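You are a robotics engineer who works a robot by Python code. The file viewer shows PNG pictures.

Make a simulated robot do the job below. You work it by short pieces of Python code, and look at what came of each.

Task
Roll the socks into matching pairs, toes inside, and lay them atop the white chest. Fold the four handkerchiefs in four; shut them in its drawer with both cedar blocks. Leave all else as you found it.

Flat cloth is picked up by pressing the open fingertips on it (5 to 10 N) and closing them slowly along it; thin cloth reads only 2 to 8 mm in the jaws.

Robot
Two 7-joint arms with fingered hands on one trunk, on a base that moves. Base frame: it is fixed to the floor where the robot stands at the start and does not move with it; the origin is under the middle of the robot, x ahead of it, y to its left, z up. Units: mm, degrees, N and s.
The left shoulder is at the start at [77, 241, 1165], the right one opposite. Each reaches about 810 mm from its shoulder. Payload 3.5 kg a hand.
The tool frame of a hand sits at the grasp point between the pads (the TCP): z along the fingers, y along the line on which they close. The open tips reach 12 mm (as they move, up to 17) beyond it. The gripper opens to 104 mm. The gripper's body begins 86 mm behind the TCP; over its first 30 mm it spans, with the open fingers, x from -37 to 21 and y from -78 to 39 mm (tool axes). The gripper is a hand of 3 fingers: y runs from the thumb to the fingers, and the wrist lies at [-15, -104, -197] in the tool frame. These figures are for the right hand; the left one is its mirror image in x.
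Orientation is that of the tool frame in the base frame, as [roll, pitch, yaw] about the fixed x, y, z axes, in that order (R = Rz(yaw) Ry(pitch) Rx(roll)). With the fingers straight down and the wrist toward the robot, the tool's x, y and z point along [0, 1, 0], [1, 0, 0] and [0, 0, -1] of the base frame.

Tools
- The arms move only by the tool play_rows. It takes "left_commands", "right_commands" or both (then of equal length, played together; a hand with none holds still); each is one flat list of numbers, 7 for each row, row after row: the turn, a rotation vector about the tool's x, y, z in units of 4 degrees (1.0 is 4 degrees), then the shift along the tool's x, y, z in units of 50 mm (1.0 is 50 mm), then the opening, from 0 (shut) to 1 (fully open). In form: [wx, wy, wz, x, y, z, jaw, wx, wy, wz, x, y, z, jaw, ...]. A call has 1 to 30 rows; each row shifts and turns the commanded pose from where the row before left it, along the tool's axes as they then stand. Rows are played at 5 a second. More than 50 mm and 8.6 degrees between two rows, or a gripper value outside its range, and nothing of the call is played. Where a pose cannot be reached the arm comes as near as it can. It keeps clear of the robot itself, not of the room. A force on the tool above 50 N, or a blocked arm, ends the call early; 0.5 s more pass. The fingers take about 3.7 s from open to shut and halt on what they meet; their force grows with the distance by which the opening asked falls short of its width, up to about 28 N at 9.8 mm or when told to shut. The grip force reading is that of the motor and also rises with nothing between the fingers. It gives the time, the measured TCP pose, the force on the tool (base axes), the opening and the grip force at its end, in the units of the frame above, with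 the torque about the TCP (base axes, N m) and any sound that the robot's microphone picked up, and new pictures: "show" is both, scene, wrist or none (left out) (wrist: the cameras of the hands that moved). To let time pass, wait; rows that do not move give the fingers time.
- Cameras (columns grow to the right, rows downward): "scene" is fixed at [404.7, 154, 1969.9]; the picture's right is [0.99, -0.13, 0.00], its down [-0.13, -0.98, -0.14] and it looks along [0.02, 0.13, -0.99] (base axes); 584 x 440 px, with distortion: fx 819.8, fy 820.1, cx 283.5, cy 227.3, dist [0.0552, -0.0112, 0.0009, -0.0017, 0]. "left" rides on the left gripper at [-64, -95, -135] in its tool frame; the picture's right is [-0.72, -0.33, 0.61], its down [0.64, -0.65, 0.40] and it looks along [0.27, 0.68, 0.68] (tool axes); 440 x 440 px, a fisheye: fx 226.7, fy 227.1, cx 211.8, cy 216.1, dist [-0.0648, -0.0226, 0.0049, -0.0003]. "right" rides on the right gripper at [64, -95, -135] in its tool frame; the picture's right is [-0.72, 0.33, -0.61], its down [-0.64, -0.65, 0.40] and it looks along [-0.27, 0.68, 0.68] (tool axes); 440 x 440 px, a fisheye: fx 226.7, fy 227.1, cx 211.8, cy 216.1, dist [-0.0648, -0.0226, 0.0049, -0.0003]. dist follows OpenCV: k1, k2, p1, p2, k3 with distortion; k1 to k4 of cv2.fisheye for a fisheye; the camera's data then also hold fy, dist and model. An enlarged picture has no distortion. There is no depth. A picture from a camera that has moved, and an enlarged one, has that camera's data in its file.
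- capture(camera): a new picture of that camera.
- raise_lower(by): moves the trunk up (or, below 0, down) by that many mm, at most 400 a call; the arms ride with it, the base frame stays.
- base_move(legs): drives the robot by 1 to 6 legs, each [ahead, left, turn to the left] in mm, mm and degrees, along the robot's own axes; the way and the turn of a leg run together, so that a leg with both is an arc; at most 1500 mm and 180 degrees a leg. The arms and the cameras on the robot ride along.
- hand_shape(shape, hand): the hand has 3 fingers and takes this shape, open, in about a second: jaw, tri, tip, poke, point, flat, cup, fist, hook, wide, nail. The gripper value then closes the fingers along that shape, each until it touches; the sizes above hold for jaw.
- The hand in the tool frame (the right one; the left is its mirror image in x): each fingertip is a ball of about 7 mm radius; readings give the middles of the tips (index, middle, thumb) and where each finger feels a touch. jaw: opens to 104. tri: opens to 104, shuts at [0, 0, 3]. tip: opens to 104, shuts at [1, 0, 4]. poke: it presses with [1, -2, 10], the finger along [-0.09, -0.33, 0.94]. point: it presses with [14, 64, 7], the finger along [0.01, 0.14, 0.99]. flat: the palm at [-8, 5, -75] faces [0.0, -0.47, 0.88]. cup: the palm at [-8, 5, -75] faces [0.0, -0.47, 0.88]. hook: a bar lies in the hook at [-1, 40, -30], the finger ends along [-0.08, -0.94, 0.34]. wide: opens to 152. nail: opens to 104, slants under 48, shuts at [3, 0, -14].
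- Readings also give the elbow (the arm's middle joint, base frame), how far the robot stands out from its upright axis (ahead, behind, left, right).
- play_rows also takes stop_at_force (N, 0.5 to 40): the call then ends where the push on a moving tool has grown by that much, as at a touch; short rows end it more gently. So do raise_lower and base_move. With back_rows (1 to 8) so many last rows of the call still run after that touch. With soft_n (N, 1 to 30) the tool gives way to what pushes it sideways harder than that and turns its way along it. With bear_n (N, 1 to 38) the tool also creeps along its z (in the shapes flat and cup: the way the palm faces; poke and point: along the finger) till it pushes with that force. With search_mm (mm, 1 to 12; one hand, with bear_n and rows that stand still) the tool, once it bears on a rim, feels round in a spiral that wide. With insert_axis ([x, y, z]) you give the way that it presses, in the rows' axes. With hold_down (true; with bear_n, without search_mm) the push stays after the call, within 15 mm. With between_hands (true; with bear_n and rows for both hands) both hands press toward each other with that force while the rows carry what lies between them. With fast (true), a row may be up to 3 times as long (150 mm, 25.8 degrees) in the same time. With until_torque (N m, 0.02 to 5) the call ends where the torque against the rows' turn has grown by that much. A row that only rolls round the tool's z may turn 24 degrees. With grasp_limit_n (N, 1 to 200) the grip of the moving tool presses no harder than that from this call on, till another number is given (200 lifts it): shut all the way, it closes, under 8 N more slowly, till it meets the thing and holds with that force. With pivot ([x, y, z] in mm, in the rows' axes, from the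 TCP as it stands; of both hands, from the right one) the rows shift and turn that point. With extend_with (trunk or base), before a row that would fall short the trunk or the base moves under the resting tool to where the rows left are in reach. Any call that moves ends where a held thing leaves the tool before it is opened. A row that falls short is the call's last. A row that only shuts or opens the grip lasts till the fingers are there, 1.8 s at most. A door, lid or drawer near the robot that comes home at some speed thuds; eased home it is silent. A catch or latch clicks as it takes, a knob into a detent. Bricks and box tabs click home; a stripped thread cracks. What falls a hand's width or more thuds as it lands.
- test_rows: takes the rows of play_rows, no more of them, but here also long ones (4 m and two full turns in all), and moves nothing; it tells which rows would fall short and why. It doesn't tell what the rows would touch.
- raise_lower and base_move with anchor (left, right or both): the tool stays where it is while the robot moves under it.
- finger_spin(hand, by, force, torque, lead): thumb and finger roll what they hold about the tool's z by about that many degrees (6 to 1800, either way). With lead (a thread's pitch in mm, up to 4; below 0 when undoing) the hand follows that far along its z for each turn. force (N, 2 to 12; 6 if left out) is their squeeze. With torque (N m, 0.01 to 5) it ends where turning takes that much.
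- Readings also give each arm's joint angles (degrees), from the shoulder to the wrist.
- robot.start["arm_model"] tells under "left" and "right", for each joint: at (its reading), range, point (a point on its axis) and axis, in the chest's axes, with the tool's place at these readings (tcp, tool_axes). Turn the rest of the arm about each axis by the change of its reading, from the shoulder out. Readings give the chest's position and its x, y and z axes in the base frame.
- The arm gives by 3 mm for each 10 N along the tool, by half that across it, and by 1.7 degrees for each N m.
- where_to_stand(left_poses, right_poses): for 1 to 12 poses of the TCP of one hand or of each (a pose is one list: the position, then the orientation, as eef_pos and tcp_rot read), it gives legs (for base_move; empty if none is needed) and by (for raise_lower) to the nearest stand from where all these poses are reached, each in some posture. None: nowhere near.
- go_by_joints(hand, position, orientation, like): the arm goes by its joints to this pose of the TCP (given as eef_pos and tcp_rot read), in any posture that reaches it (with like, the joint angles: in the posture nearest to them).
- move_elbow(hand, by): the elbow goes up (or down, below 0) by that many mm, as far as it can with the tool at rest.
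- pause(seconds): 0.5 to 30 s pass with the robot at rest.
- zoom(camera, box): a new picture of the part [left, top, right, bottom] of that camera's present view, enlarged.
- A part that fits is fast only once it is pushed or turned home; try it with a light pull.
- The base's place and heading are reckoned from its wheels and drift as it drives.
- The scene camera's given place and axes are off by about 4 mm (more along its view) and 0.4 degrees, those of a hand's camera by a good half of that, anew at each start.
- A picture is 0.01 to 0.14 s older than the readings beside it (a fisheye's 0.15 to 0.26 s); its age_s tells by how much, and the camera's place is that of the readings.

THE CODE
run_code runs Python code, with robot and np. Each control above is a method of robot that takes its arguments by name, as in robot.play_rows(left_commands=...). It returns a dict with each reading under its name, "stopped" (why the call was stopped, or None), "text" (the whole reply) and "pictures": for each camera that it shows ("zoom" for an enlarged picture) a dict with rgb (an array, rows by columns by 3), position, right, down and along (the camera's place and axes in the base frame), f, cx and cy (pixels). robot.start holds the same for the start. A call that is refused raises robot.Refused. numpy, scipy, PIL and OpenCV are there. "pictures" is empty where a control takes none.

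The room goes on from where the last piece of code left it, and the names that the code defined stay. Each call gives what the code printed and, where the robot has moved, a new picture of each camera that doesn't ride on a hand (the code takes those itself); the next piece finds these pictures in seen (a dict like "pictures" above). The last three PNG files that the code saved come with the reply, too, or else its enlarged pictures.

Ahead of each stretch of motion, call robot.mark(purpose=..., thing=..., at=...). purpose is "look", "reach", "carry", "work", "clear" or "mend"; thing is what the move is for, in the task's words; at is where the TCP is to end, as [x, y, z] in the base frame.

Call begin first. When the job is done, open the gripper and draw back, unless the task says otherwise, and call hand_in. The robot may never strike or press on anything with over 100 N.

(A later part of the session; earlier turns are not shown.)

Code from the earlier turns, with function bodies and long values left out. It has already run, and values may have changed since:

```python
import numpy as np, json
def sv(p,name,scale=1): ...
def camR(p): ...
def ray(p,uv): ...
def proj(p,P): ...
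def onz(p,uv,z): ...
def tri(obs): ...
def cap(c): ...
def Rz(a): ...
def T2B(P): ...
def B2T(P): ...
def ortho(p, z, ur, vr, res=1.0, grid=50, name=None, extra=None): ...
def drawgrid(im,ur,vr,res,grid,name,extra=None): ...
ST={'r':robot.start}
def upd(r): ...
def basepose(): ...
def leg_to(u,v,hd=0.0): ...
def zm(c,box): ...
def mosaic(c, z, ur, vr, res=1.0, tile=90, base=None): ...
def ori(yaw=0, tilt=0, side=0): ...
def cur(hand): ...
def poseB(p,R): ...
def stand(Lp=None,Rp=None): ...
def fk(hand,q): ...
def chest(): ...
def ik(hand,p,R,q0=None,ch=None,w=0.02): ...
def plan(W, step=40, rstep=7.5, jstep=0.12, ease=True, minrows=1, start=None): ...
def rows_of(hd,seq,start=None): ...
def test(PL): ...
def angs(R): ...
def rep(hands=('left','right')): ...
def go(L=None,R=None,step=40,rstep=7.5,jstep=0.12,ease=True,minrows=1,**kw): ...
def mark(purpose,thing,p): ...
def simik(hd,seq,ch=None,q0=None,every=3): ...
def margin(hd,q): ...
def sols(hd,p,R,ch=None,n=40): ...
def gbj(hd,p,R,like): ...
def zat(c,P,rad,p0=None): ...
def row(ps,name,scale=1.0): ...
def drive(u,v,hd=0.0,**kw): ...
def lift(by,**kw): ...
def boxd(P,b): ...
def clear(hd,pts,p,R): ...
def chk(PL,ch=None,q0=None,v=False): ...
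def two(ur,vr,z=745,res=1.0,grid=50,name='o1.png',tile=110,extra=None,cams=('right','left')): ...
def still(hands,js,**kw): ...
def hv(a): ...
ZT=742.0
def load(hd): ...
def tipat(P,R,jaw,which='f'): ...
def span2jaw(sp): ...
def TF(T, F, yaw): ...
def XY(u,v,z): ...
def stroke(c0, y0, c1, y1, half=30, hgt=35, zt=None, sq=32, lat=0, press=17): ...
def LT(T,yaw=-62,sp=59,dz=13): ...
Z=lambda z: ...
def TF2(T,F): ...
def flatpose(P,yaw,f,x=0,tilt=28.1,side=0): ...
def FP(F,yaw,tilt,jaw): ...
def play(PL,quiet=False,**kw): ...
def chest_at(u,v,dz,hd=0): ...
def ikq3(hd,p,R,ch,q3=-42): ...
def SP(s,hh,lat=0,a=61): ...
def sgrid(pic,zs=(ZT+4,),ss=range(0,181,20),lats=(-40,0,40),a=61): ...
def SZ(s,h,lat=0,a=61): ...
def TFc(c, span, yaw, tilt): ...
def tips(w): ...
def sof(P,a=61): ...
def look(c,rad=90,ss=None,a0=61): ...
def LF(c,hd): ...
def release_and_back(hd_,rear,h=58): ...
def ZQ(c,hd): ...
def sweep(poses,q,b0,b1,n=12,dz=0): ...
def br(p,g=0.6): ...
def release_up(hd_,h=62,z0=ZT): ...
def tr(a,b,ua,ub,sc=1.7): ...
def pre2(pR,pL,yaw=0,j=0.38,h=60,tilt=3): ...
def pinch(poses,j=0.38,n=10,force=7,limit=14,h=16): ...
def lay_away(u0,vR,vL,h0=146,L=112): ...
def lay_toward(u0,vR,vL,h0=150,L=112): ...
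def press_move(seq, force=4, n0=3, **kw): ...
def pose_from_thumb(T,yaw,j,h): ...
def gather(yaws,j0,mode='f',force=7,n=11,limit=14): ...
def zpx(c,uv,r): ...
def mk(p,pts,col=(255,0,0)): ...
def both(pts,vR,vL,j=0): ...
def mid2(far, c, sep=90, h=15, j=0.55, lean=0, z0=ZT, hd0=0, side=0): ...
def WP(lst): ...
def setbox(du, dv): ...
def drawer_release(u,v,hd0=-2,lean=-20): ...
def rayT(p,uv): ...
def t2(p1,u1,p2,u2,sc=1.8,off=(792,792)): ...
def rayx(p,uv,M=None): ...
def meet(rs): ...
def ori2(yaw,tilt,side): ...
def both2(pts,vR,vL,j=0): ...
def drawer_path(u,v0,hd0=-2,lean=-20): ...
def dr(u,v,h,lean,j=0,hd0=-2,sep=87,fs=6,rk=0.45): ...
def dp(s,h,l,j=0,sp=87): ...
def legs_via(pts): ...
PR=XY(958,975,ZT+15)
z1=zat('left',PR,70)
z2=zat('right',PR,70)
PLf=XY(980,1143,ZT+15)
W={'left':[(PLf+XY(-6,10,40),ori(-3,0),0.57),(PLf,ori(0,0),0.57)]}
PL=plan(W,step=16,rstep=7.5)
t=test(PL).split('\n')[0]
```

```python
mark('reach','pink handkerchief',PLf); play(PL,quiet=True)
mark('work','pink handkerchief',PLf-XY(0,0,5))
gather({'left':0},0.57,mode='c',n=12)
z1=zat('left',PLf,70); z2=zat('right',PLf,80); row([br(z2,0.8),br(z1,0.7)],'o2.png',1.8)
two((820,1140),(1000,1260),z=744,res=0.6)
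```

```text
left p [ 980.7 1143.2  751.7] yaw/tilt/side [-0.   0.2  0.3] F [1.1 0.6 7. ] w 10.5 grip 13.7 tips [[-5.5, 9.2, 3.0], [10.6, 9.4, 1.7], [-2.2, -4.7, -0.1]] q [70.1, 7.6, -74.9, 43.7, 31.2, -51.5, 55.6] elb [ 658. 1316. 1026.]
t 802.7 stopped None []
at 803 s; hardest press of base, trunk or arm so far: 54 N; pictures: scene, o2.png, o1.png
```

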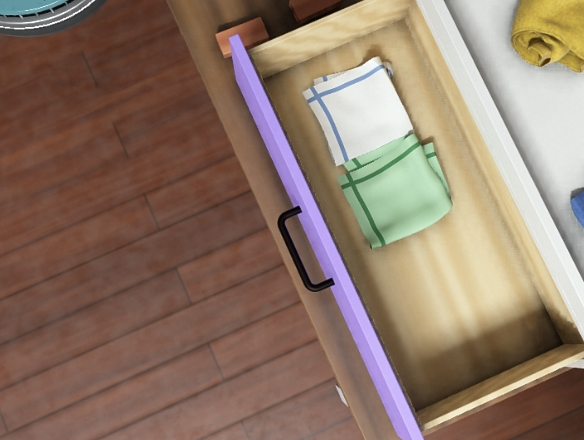

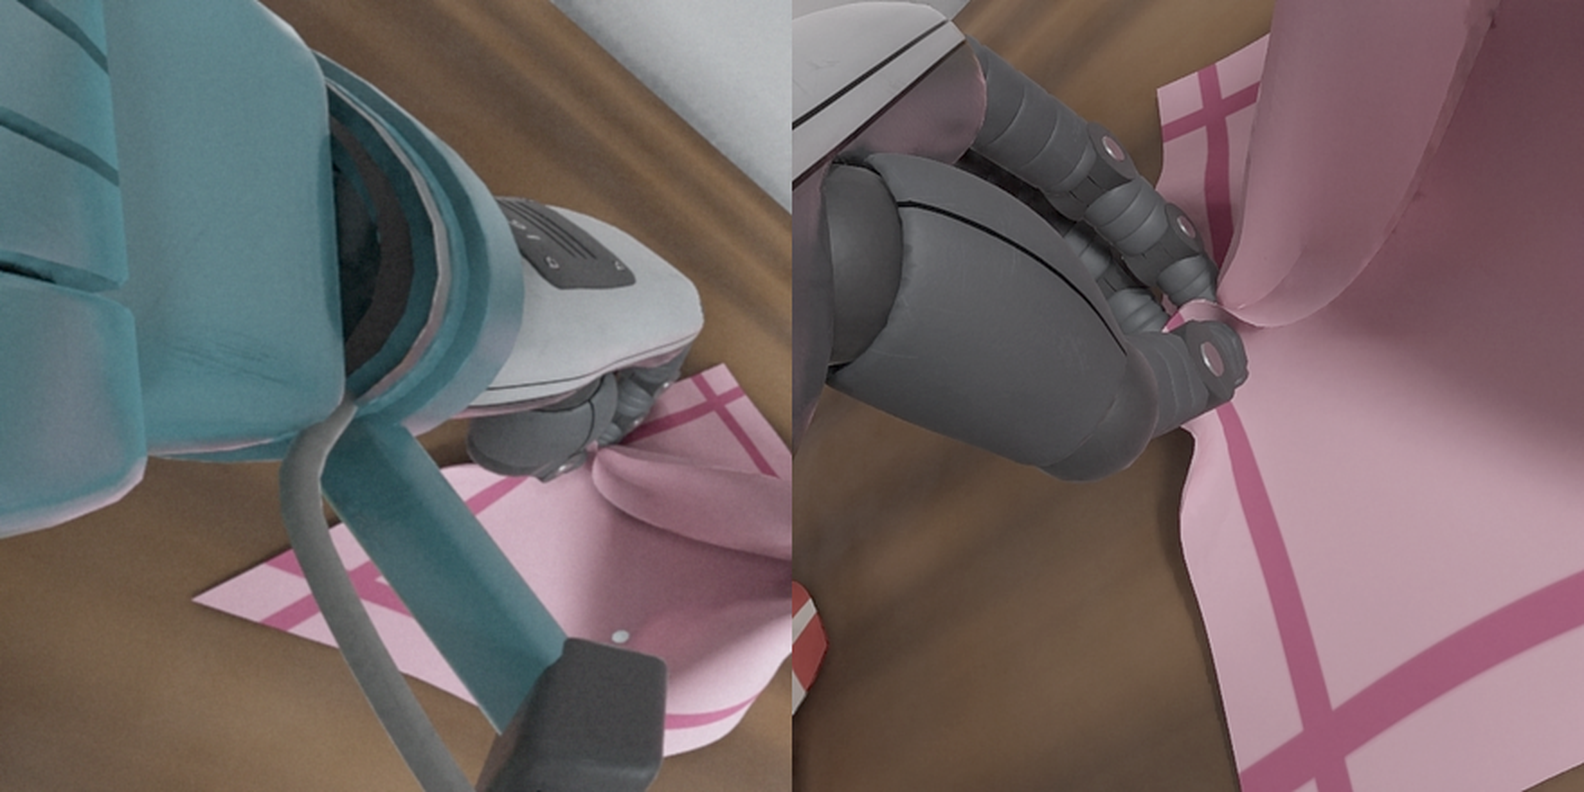

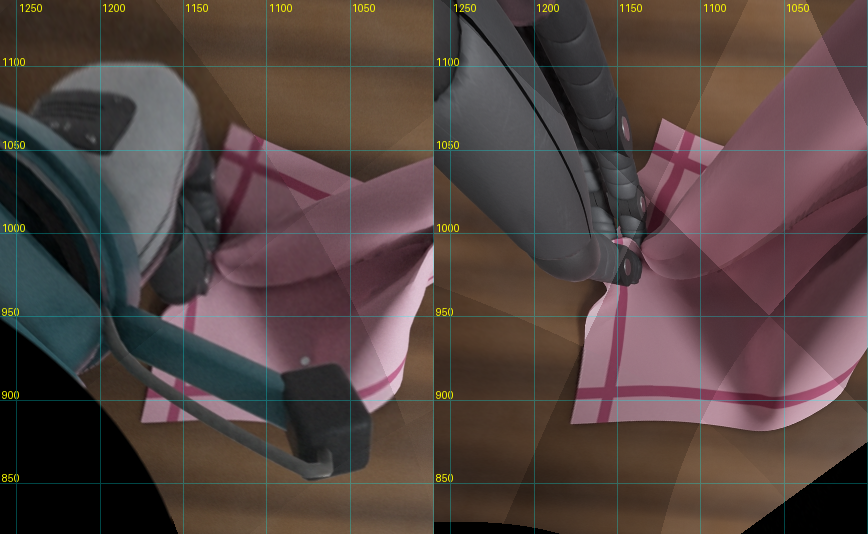

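```python
W={'right':[(XY(950,985,ZT+138),ori(-4,2),0),(XY(915,985,ZT+142),ori(4,3),0),(XY(885,988,ZT+138),ori(8,4),0)],
   'left':[(XY(975,1165,ZT+60),ori(-2,0),0),(XY(935,1183,ZT+128),ori(-6,3),0),(XY(889,1188,ZT+138),ori(-9,4),0)]}
PL=plan(W,step=15,rstep=7.5); q=chk(PL); t=test(PL).split('\n')[0]; print(t)
print([round(np.linalg.norm(a[0]-b[0])) for a,b in zip(PL['left'],PL['right'])])
PL2=plan(both([(868,108,10,6),(845,94,12,10),(812,76,14,16),(778,52,16,22),(750,31,18,27),(736,19,18,30)],988,1188),step=13,start={h:PL[h][-1] for h in PL}); chk(PL2,q0=q)
if t.startswith('every'):
    mark('work','pink handkerchief',XY(885,988,ZT+138)); play(PL)
    a2=cap('right'); b2=cap('left'); row([br(a2,0.8),br(b2,0.8)],'o1.png',1.8)
```

```text
right rows 15 ikerr 0.0 jmargin 28 clear ('hand-table', 183, 0) q [ 70.  20. -67.  89.  32. -72.  49.] elb [ 590.  746. 1032.]
left rows 15 ikerr 0.0 jmargin 32 clear ('hand-table', 69, 0) q [ 72.  37. -72. 101.  34. -73.  61.] elb [ 638. 1465. 1056.]
every row is in reach
[191, 193, 195, 197, 198, 197, 196, 197, 197, 199, 200, 200, 200, 200, 200]
right rows 18 ikerr 0.0 jmargin 30 clear ('hand-table', 45, 17) q [ 30.  38. -71. 113. -32. -47.  76.] elb [423. 678. 933.]
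left rows 18 ikerr 0.0 jmargin 22 clear ('hand-table', 45, 17) q [ 36.  48. -84. 120. -39. -62.  93.] elb [ 514. 1522.  967.]
right p [885.4 987.9 879.3] yaw/tilt/side [ 8.3  3.8 -0.2] F [0.8 0.8 0.7] w 12.2 grip 13.7 tips [[4.6, 9.7, 2.9], [-11.8, 11.6, 1.4], [0.2, -5.5, -0.5]] q [69.0, 19.9, -65.9, 89.0, 31.4, -72.5, 47.7] elb [ 590.  747. 1030.]
left p [ 887.9 1188.   876.8] yaw/tilt/side [-8.8  3.6 -0.2] F [-0.2  0.4 -0.4] w 7.3 grip 14.3 tips [[-4.9, 9.4, 3.8], [11.7, 6.5, 1.3], [-0.3, -5.9, 0.7]] q [70.7, 36.7, -71.0, 101.4, 33.5, -73.4, 60.6] elb [ 636. 1464. 1052.]
t 806.2 stopped None []
at 806 s; hardest press of base, trunk or arm so far: 54 N; pictures: scene, o1.png
```

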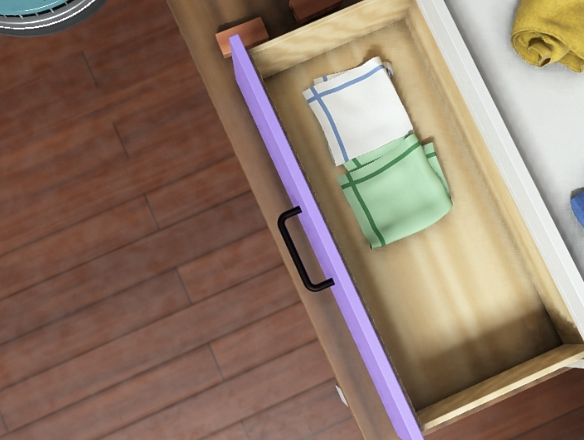

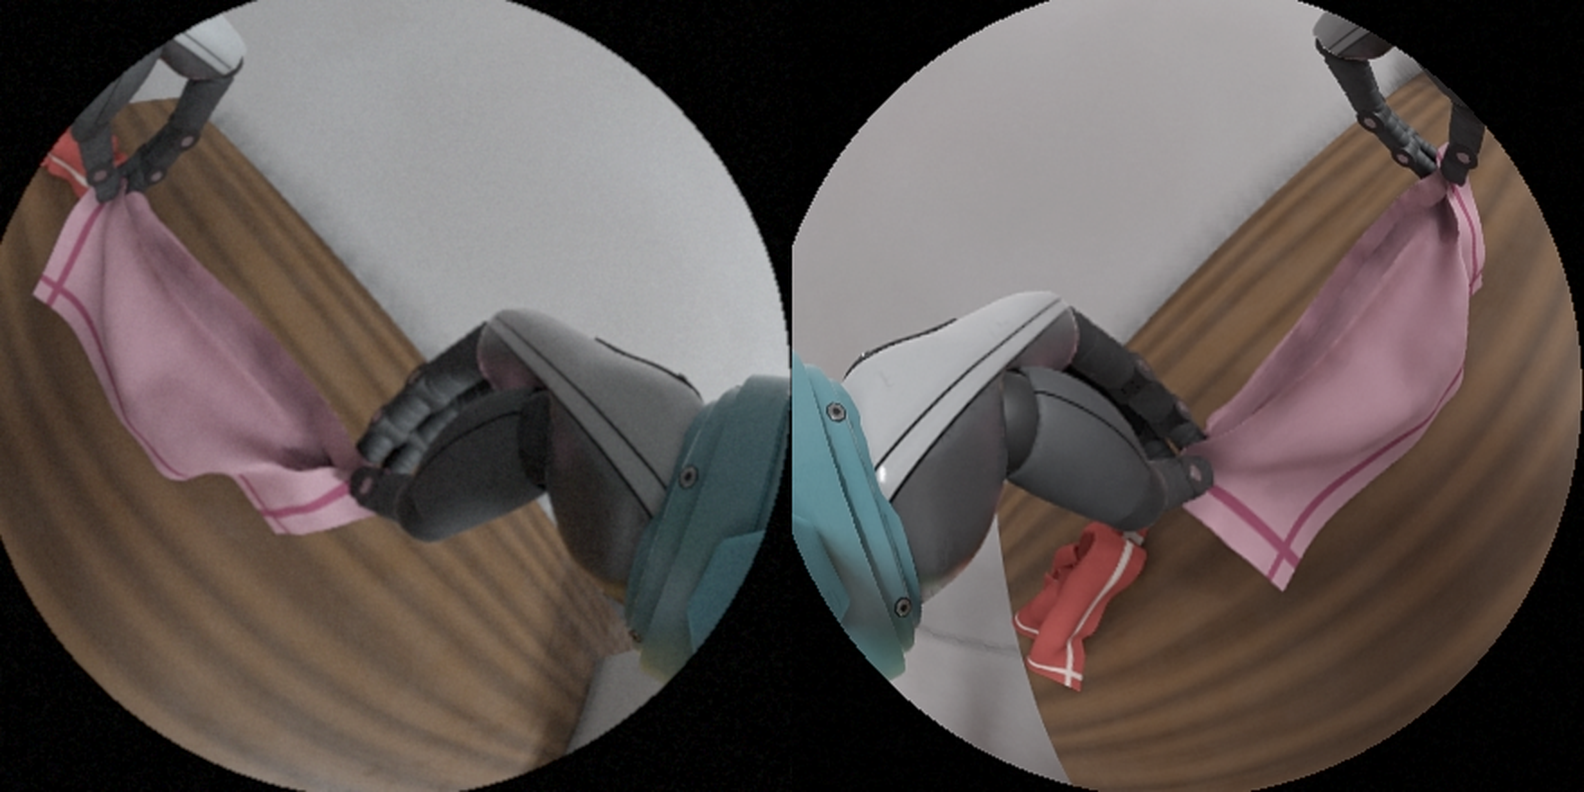

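```python
print(tr(a2,b2,(33,293),(1283,590),1.8),tr(a2,b2,(277,533),(1481,287),1.8),tr(a2,b2,(178,478),(1462,378),1.8))
PL=plan(both([(884,138,6,4)],982,1194),step=4,ease=False); play(PL)
a2=cap('right'); b2=cap('left'); row([br(a2,0.8),br(b2,0.8)],'o1.png',1.8)
```

```text
(array([ 849., 1218.,  773.]), array([0., 0.])) (array([880., 977., 776.]), array([0.1, 0.1])) (array([ 859., 1046.,  772.]), array([1.5, 1.5]))
right p [884.2 983.7 880.5] yaw/tilt/side [6.1 4.6 0.2] F [0.4 4.3 0.5] w 12.2 grip 13.5 tips [[4.6, 9.7, 2.9], [-11.8, 11.6, 1.4], [0.2, -5.5, -0.5]] q [68.4, 20.5, -65.6, 90.5, 29.7, -73.5, 50.2] elb [ 587.  745. 1028.]
left p [ 884.5 1192.9  879.8] yaw/tilt/side [-6.3  4.3 -0.1] F [-0.2 -3.2 -0.4] w 7.0 grip 13.9 tips [[-5.8, 9.7, 3.1], [11.7, 6.5, 1.3], [-0.3, -5.9, 0.7]] q [70.2, 37.2, -70.7, 103.3, 31.7, -75.7, 63.6] elb [ 635. 1467. 1051.]
t 808.2 stopped None []
at 808 s; hardest press of base, trunk or arm so far: 54 N; pictures: scene, o1.png
```

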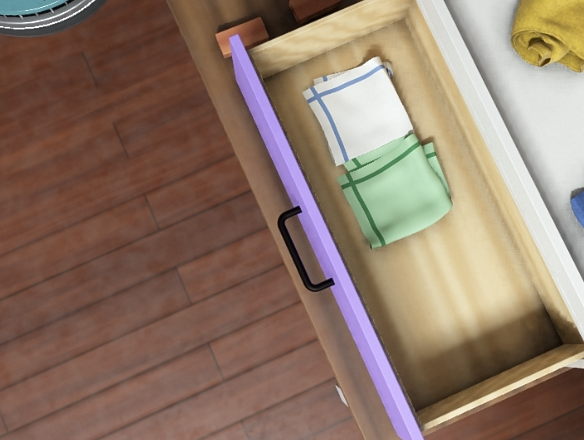

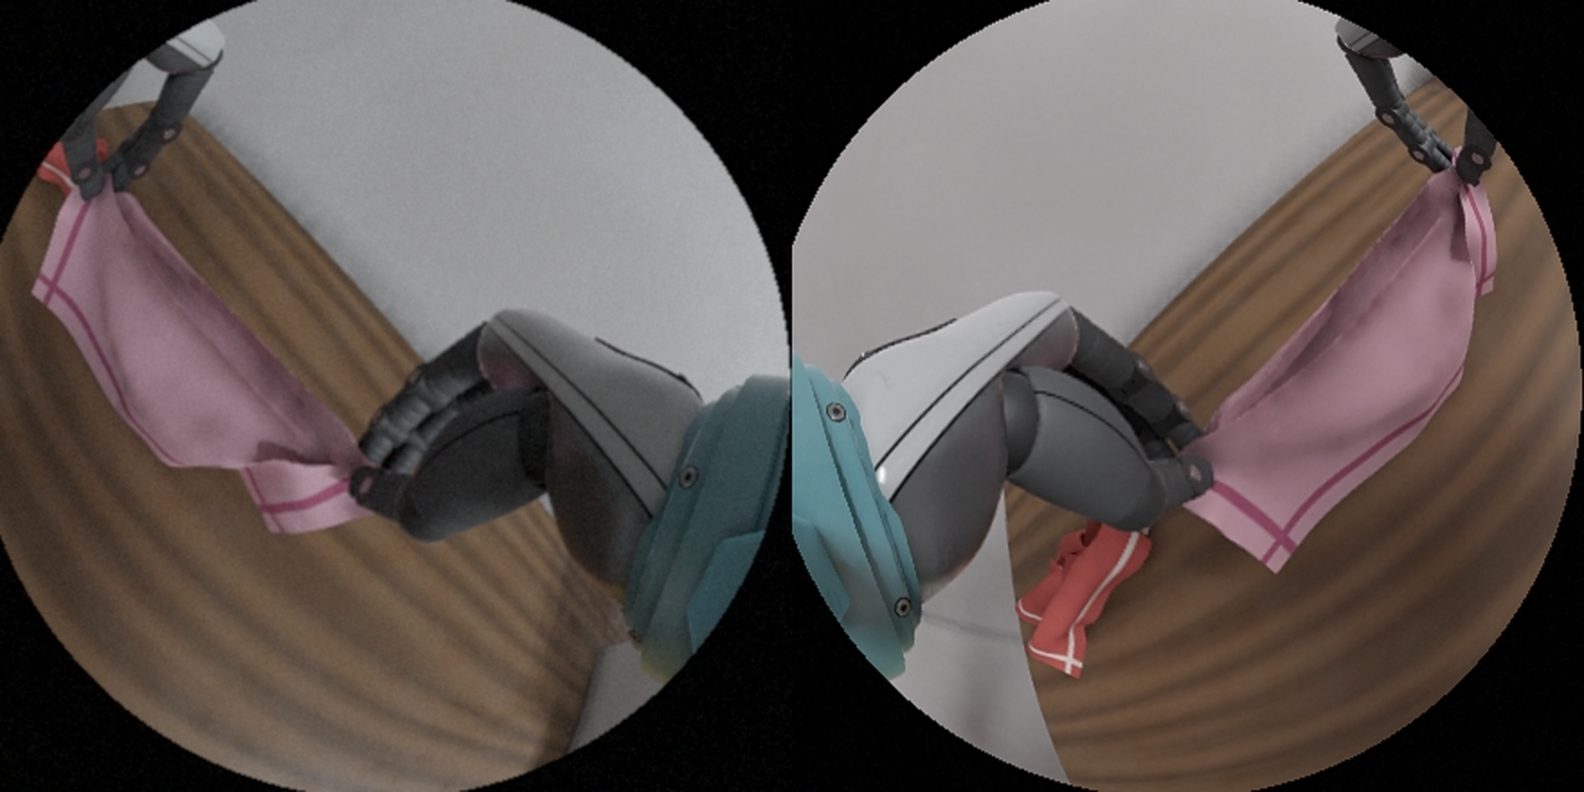

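```python
PL=plan(both([(876,114,7,5),(850,101,9,8),(815,87,12,14),(780,64,14,21),(752,39,16,27),(732,20,16,30)],984,1192),step=13); chk(PL); t=test(PL).split('\n')[0]; print(t)
if t.startswith('every'):
    mark('work','pink handkerchief',XY(732,984,ZT+20)); play(PL)
    a2=cap('right'); b2=cap('left'); row([br(a2,0.8),br(b2,0.8)],'o1.png',1.8)
```

```text
right rows 18 ikerr 0.0 jmargin 28 clear ('hand-table', 46, 17) q [ 30.  38. -72. 114. -33. -49.  77.] elb [422. 677. 933.]
left rows 18 ikerr 0.0 jmargin 20 clear ('hand-table', 46, 17) q [ 36.  47. -85. 121. -39. -65.  94.] elb [ 513. 1522.  966.]
every row is in reach
right p [732.1 983.5 763.3] yaw/tilt/side [16.1 29.8 -0.2] F [0.2 1.9 1.2] w 12.2 grip 14.2 tips [[5.8, 10.2, 3.5], [-11.8, 11.6, 1.4], [0.2, -5.5, -0.5]] q [30.7, 38.7, -72.5, 114.7, -32.5, -49.8, 77.1] elb [424. 675. 934.]
left p [ 731.4 1192.6  763.5] yaw/tilt/side [-15.7  29.9   0.2] F [-0.5 -0.9  0.1] w 5.9 grip 14.2 tips [[-6.6, 8.8, 3.3], [11.6, 5.9, 1.8], [-2.4, -4.9, 1.4]] q [35.7, 47.5, -84.9, 121.2, -38.9, -66.0, 93.6] elb [ 514. 1523.  966.]
t 814.1 stopped None []
at 814 s; hardest press of base, trunk or arm so far: 54 N; pictures: scene, o1.png
```

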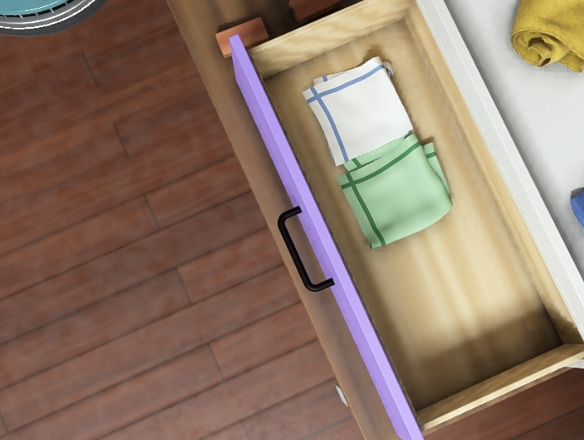

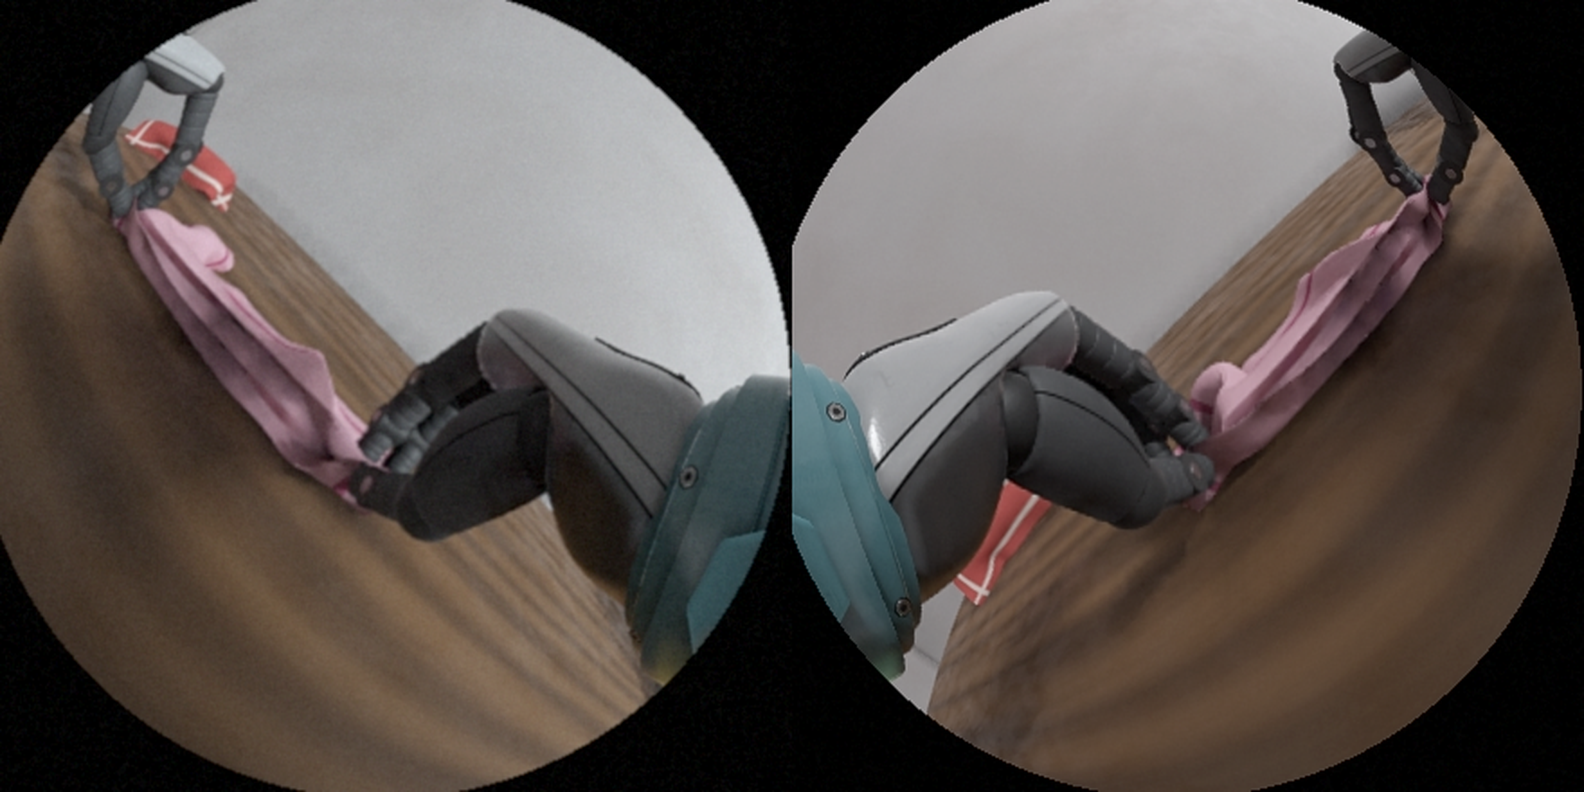

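```python
z1=zpx('right',(225/1.8,320/1.8),85); z2=zpx('left',((1320-792)/1.8,330/1.8),90); row([br(z1,0.8),br(z2,0.7)],'o1.png',1.8)
```

```text
at 814 s; hardest press of base, trunk or arm so far: 54 N; pictures: o1.png
```

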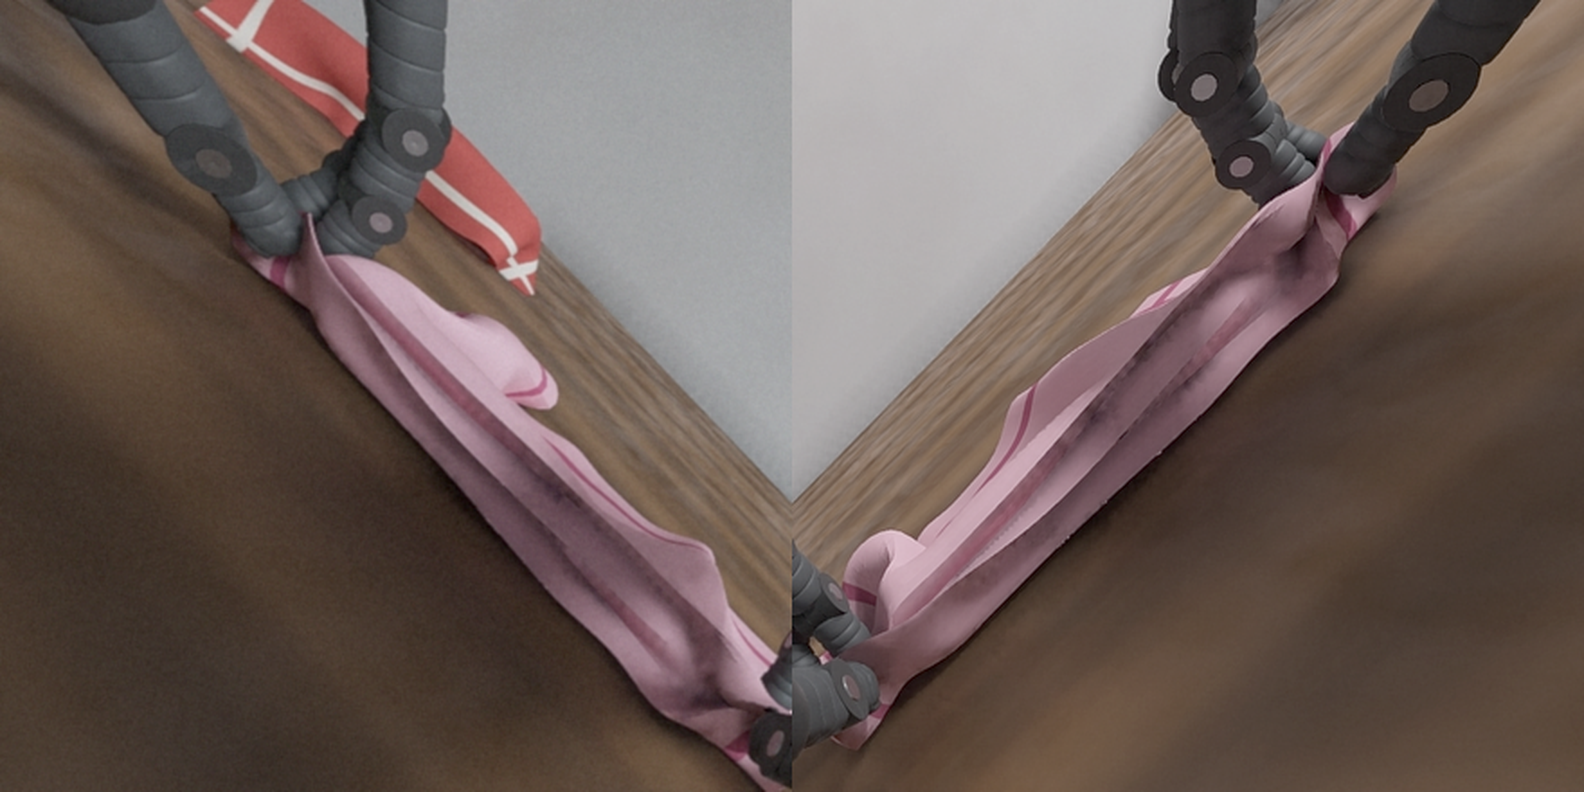

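```python
W={'right':[],'left':[]}
for du,dh,j,t,y,dv in ((-12,1,0.18,30,16,0),(-30,6,0.28,28,18,2),(-36,40,0.3,20,26,2),(-5,125,0.36,4,42,0)):
    w=both([(732+du,20+dh,y,t)],984-dv,1192+dv,j)
    for h in W: W[h]+=w[h]
PL=plan(W,step=22,rstep=6,jstep=0.05); chk(PL); t=test(PL).split('\n')[0]; print(t)
if t.startswith('every'):
    mark('clear','pink handkerchief',XY(727,984,ZT+145)); play(PL)
    a2=cap('right'); b2=cap('left'); row([br(a2,0.8),br(b2,0.8)],'o2.png',1.8)
    two((660,900),(910,1270),z=746,res=0.5)
```

```text
right rows 14 ikerr 0.0 jmargin 14 clear ('hand-table', 47, 0) q [ 72.  44. -78. 124.  49. -59.  34.] elb [ 532.  640. 1066.]
left rows 14 ikerr 0.0 jmargin 5 clear ('hand-table', 47, 1) q [ 74.  58. -83. 134.  41. -59.  48.] elb [ 582. 1553. 1092.]
every row is in reach
right p [727.5 982.9 887. ] yaw/tilt/side [41.9  4.  -0.1] F [0.3 0.6 0.5] w 37.4 grip 0.0 tips [[6.8, 25.3, 4.4], [-11.2, 25.1, 3.6], [-1.2, -26.2, 3.1]] q [73.3, 44.6, -79.5, 123.6, 48.5, -58.1, 34.6] elb [ 533.  639. 1070.]
left p [ 727.5 1193.   886.3] yaw/tilt/side [-42.1   4.   -0.3] F [-0.5  0.7 -0.3] w 36.4 grip 0.1 tips [[-5.1, 26.5, 4.0], [10.8, 24.9, 3.8], [0.3, -25.7, 3.5]] q [75.2, 58.5, -84.6, 134.0, 41.5, -57.3, 48.4] elb [ 582. 1554. 1096.]
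t 817.3 stopped None []
at 817 s; hardest press of base, trunk or arm so far: 54 N; pictures: scene, o2.png, o1.png
```

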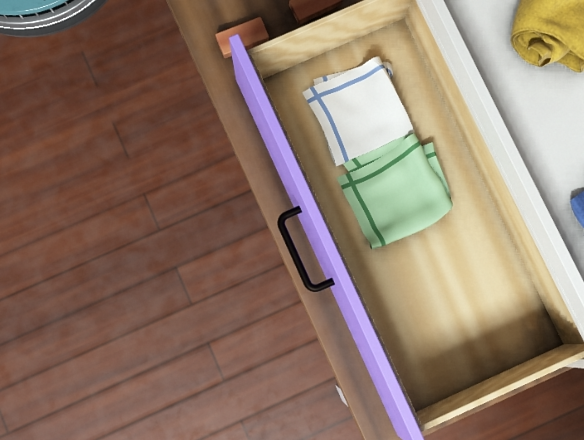

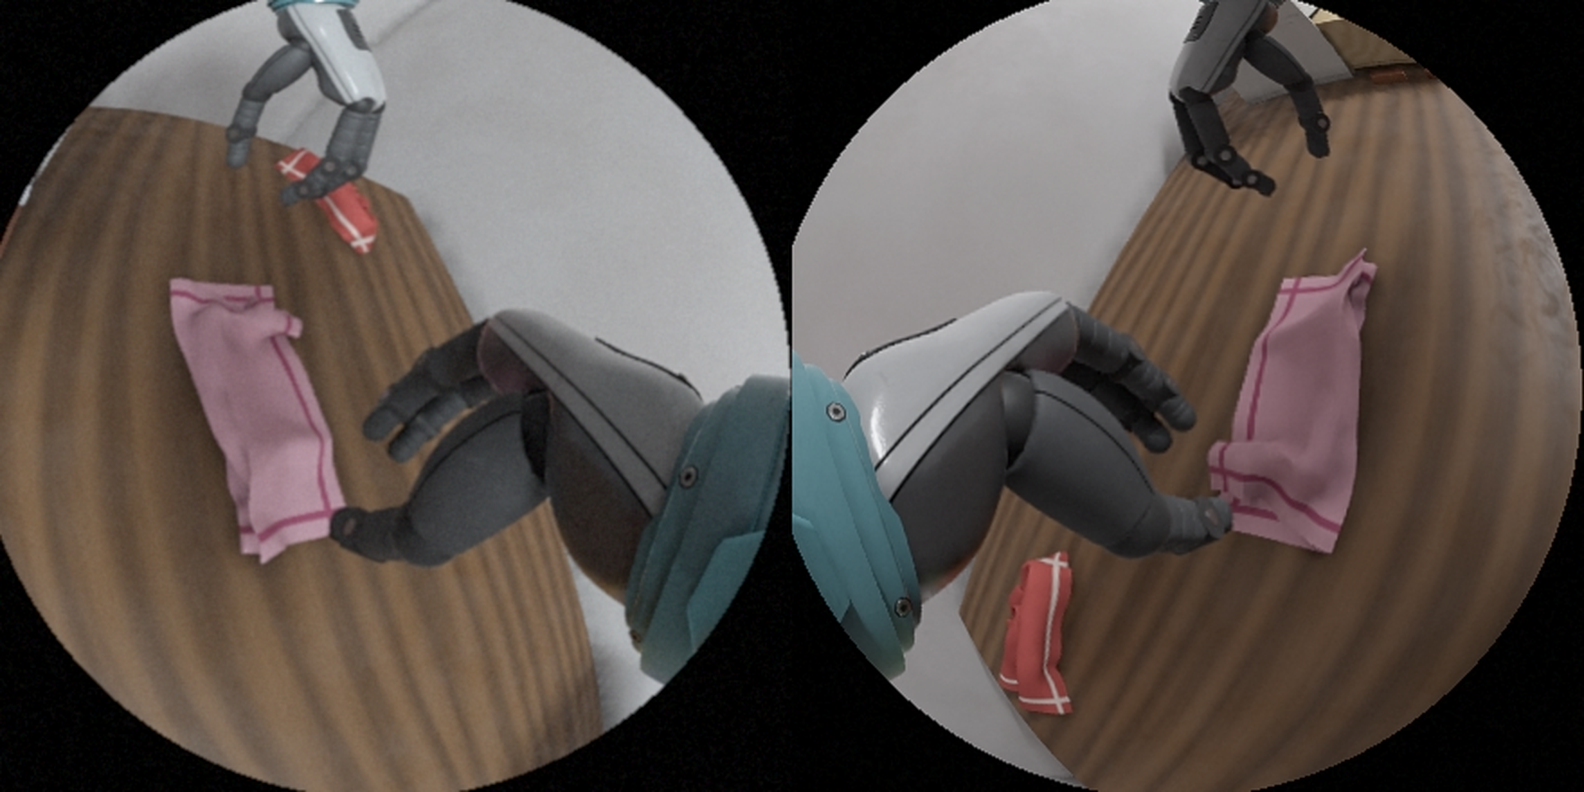

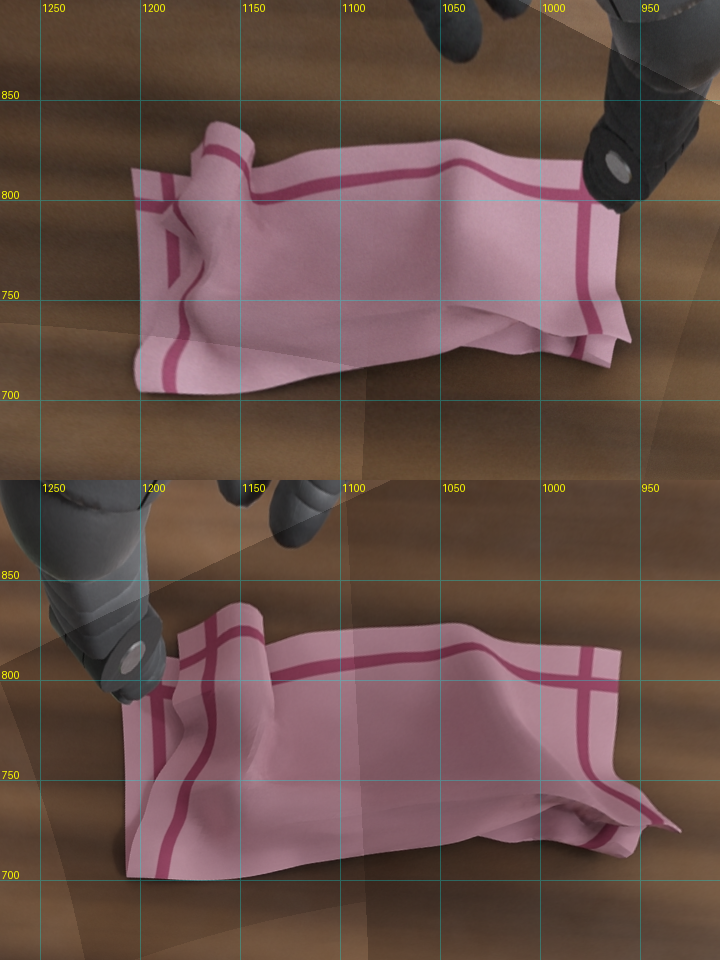

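```python
c=(769,1080); hd0=2
m0={'right':(XY(805,1015,ZT+135),ori(70,3),0.44),'left':(XY(722,1150,ZT+135),ori(-68,3),0.44)}
m1=mid2('right',c,sep=100,h=90,j=0.52,hd0=hd0); m2=mid2('right',c,sep=80,h=48,j=0.55,hd0=hd0); m3=mid2('right',c,sep=78,h=17,j=0.55,hd0=hd0)
PL=plan(WP([m0,m1,m2,m3]),step=25,rstep=7,jstep=0.06); chk(PL); t=test(PL).split('\n')[0]; print(t)
if t.startswith('every'):
    PL=plan(WP([m0,m1,m2]),step=25,rstep=7,jstep=0.06)
    mark('reach','pink handkerchief',m3['right'][0]); play(PL); two((660,880),(920,1250),z=746,res=0.5)
```

```text
right rows 12 ikerr 0.0 jmargin 26 clear ('hand-table', 69, 11) q [ 70.   6. -79.  53.  95. -58. -64.] elb [ 605.  821. 1024.]
left rows 12 ikerr 0.0 jmargin 11 clear ('hand-table', 69, 11) q [ 73.  30. -96.  95.  78. -38. -21.] elb [ 648. 1432. 1045.]
every row is in reach
right p [ 808.5 1081.1  789. ] yaw/tilt/side [91.8  0.2  0.4] F [0.3 0.7 0.4] w 55.6 grip 0.1 tips [[6.0, 34.3, 3.9], [-11.2, 35.2, 3.8], [0.2, -36.3, 2.4]] q [73.7, 8.4, -81.1, 58.0, 98.2, -58.7, -59.7] elb [ 612.  808. 1041.]
left p [ 729.3 1078.9  789. ] yaw/tilt/side [-87.9  -0.4  -0.1] F [-0.6  1.  -0.1] w 56.0 grip 0.0 tips [[-5.5, 35.2, 4.0], [11.1, 36.7, 3.5], [-0.4, -36.2, 3.2]] q [76.9, 31.6, -95.4, 98.9, 78.3, -41.0, -16.7] elb [ 654. 1438. 1062.]
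t 820.0 stopped None []
at 820 s; hardest press of base, trunk or arm so far: 54 N; pictures: scene, o1.png
```

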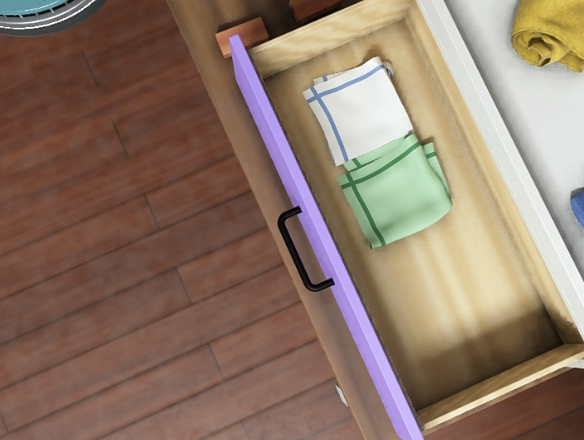

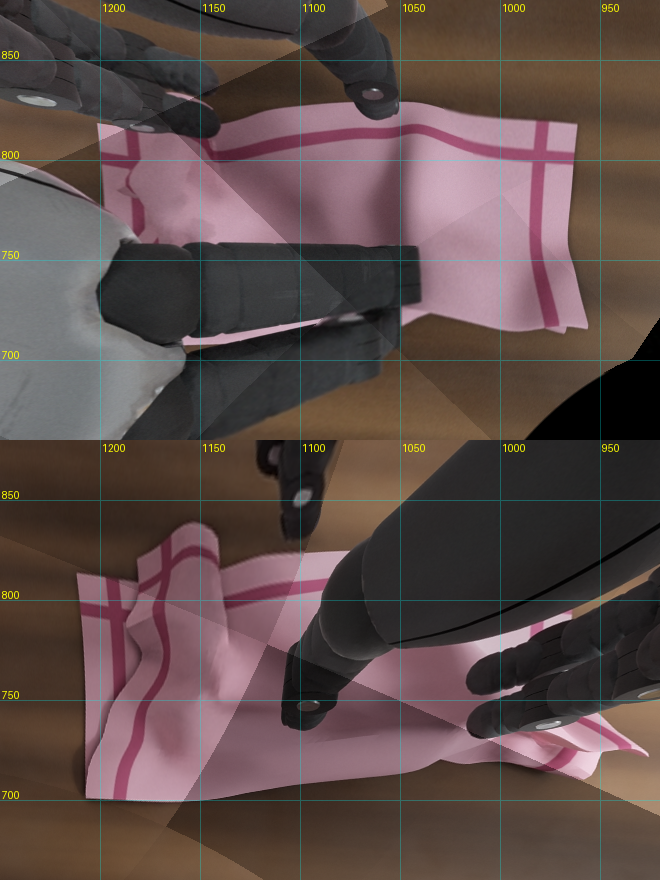

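```python
c=(770,1080)
PL=plan(WP([mid2('right',c,sep=76,h=17,j=0.55,hd0=hd0)]),step=12); t=test(PL).split('\n')[0]; print(t)
if t.startswith('every'):
    play(PL,quiet=True)
    mark('work','pink handkerchief',XY(808,1081,ZT+10))
    gather({'right':92,'left':-88},0.55,mode='c',n=12)
    a2=cap('right'); b2=cap('left'); row([br(a2,0.8),br(b2,0.8)],'o2.png',1.8)
    if min(ST['r']['right_opening'] if 'right_opening' in ST['r'] else 9,9)>0:
        pass
print([k for k in ST['r'] if k.startswith('right')])
```

```text
every row is in reach
right p [ 808.4 1083.1  752.4] yaw/tilt/side [91.7  0.3 -0.1] F [-0.   2.4  7.7] w 12.9 grip 14.5 tips [[5.8, 9.4, 1.9], [-10.4, 11.2, 1.7], [1.7, -6.1, -0.6]] q [70.0, 5.4, -80.3, 51.0, 97.6, -56.8, -65.6] elb [ 606.  824. 1024.]
left p [ 732.  1076.6  752.3] yaw/tilt/side [-88.3   0.8   0.3] F [-0.2 -0.8  8.4] w 12.6 grip 14.3 tips [[-5.3, 9.8, 1.7], [10.8, 11.3, 1.7], [-2.3, -6.3, -0.2]] q [72.4, 29.8, -95.7, 93.0, 79.0, -37.0, -22.8] elb [ 647. 1430. 1040.]
t 825.0 stopped None []
['right_eef_pos', 'right_tcp_rot', 'right_force', 'right_mean force', 'right_wrist_torque', 'right_width', 'right_finger_force', 'right_shape', 'right_fingertips', 'right_joint angles', 'right_elbow', "right joints allow a turn about the tool's z of"]
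at 825 s; hardest press of base, trunk or arm so far: 54 N; pictures: scene, o2.png
```

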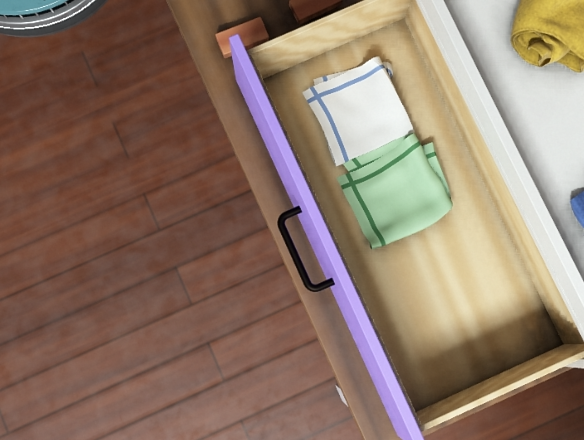

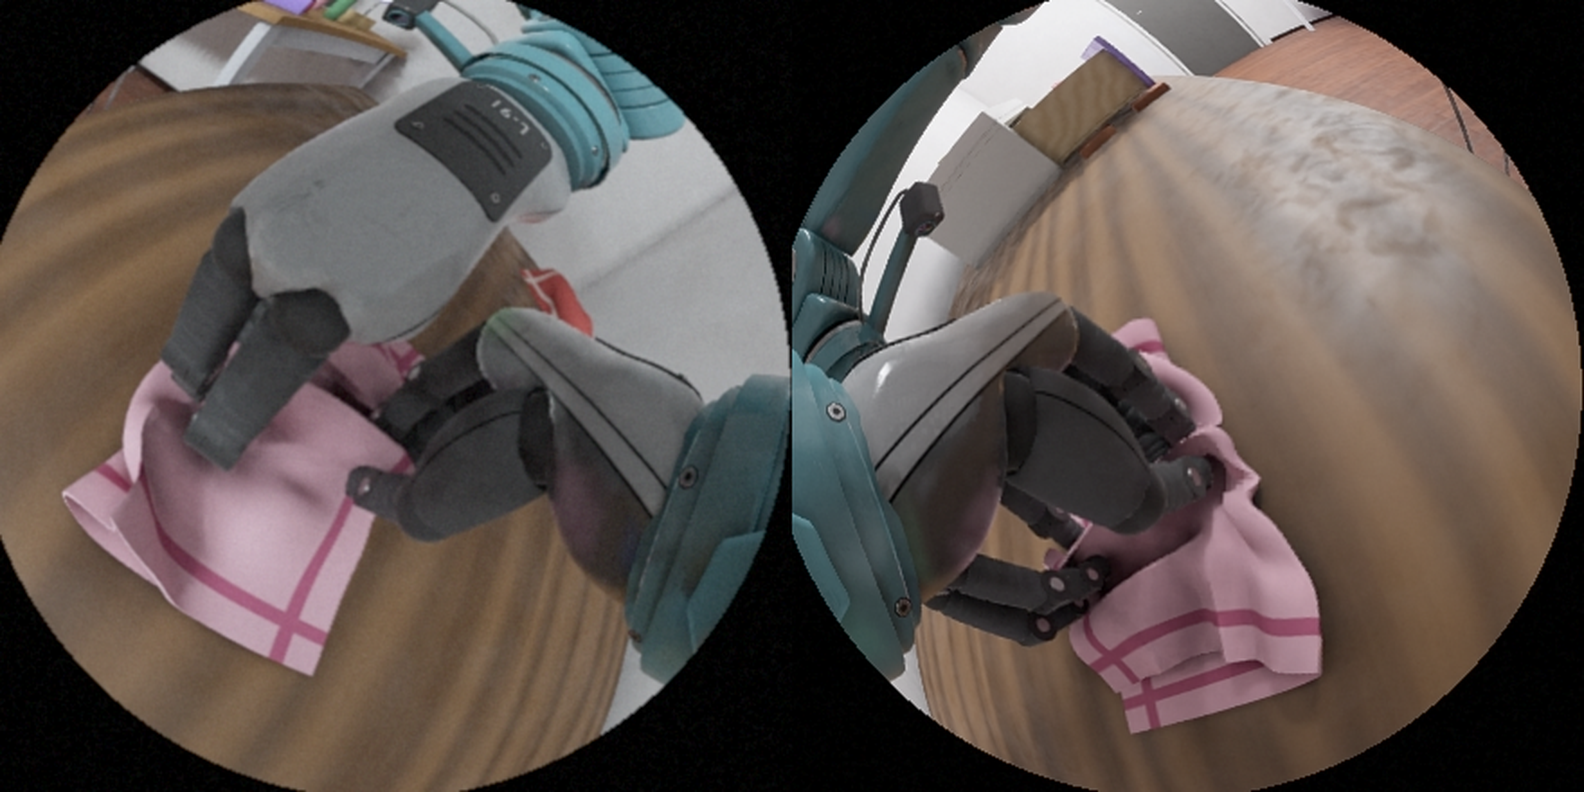

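```python
mark('carry','pink handkerchief',XY(797,1090,1035))
PL=plan(WP([mid2('right',c,sep=77,h=35,j=0,hd0=hd0),mid2('right',(768,1082),sep=79,h=150,j=0,hd0=0),mid2('right',(756,1050),sep=80,h=1035-ZT,j=0,hd0=-6)]),step=18); chk(PL); t=test(PL).split('\n')[0]; print(t)
if t.startswith('every'):
    play(PL)
    P=XY(756,1050,985); z1=zat('right',P,85); z2=zat('left',P,85); row([br(z1,0.8),br(z2,0.7)],'o1.png',1.8)
```

```text
right rows 19 ikerr 0.0 jmargin 29 clear ('hand-table', 72, 0) q [ 96.  21. -73.  83. 103. -73. -30.] elb [ 620.  739. 1160.]
left rows 19 ikerr 0.0 jmargin 36 clear ('hand-table', 72, 0) q [101.  29. -80. 105. 104. -64. -15.] elb [ 677. 1424. 1181.]
every row is in reach
right p [ 795.1 1045.8 1031. ] yaw/tilt/side [84.4 -0.2 -0.1] F [0.3 0.7 0. ] w 12.6 grip 14.1 tips [[5.3, 9.1, 2.1], [-10.4, 11.2, 1.7], [1.7, -6.1, -0.6]] q [95.1, 21.2, -71.8, 83.3, 101.9, -73.9, -29.7] elb [ 622.  738. 1154.]
left p [ 717.1 1053.  1030.1] yaw/tilt/side [-95.6  -0.7   0. ] F [-0.1  0.9 -0.2] w 11.9 grip 14.5 tips [[-5.8, 9.0, 1.6], [11.3, 10.9, 3.1], [-0.9, -5.3, 0.3]] q [100.3, 28.6, -79.5, 105.0, 102.2, -65.0, -13.9] elb [ 680. 1421. 1176.]
t 829.4 stopped None []
at 830 s; hardest press of base, trunk or arm so far: 54 N; pictures: scene, o1.png
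```

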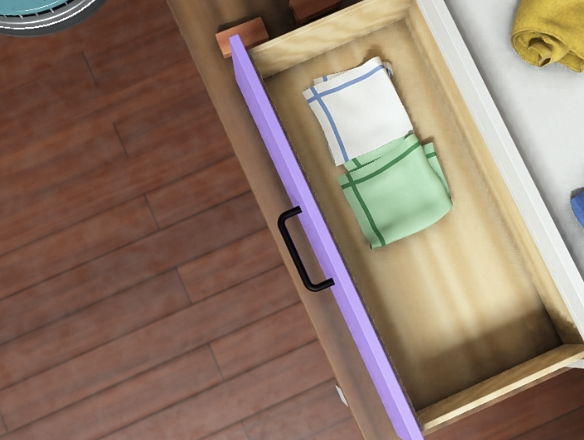

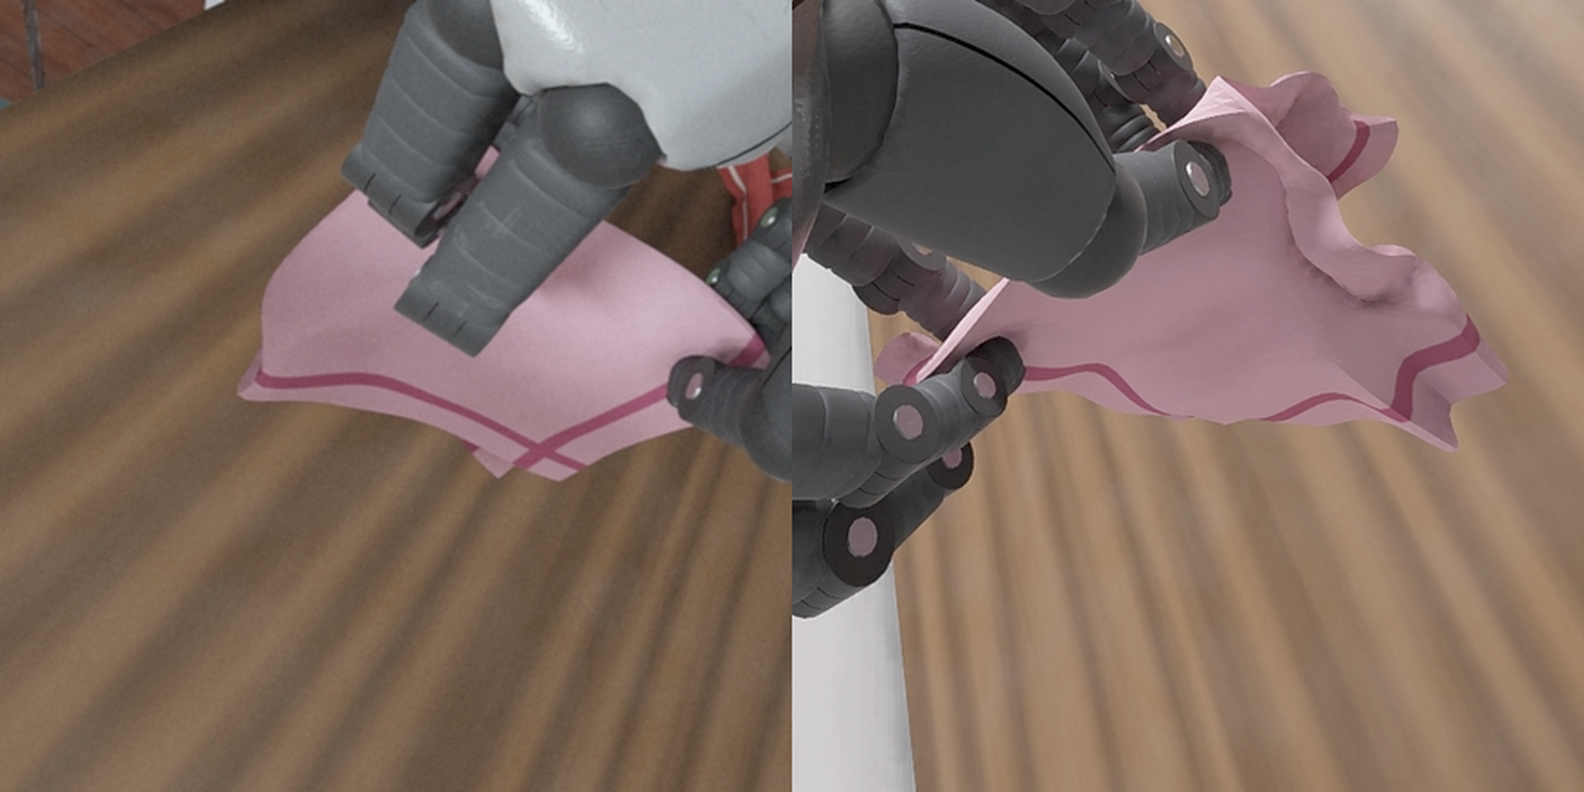

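```python
a2=cap('right'); b2=cap('left'); row([br(a2,0.8),br(b2,0.8)],'o2.png',1.8)
z2=zat('left',XY(700,1055,985),55); z1=zat('right',XY(700,1030,975),55); row([br(z1,0.8),br(z2,0.8)],'o1.png',1.8)
```

```text
at 830 s; hardest press of base, trunk or arm so far: 54 N; pictures: o2.png, o1.png
```

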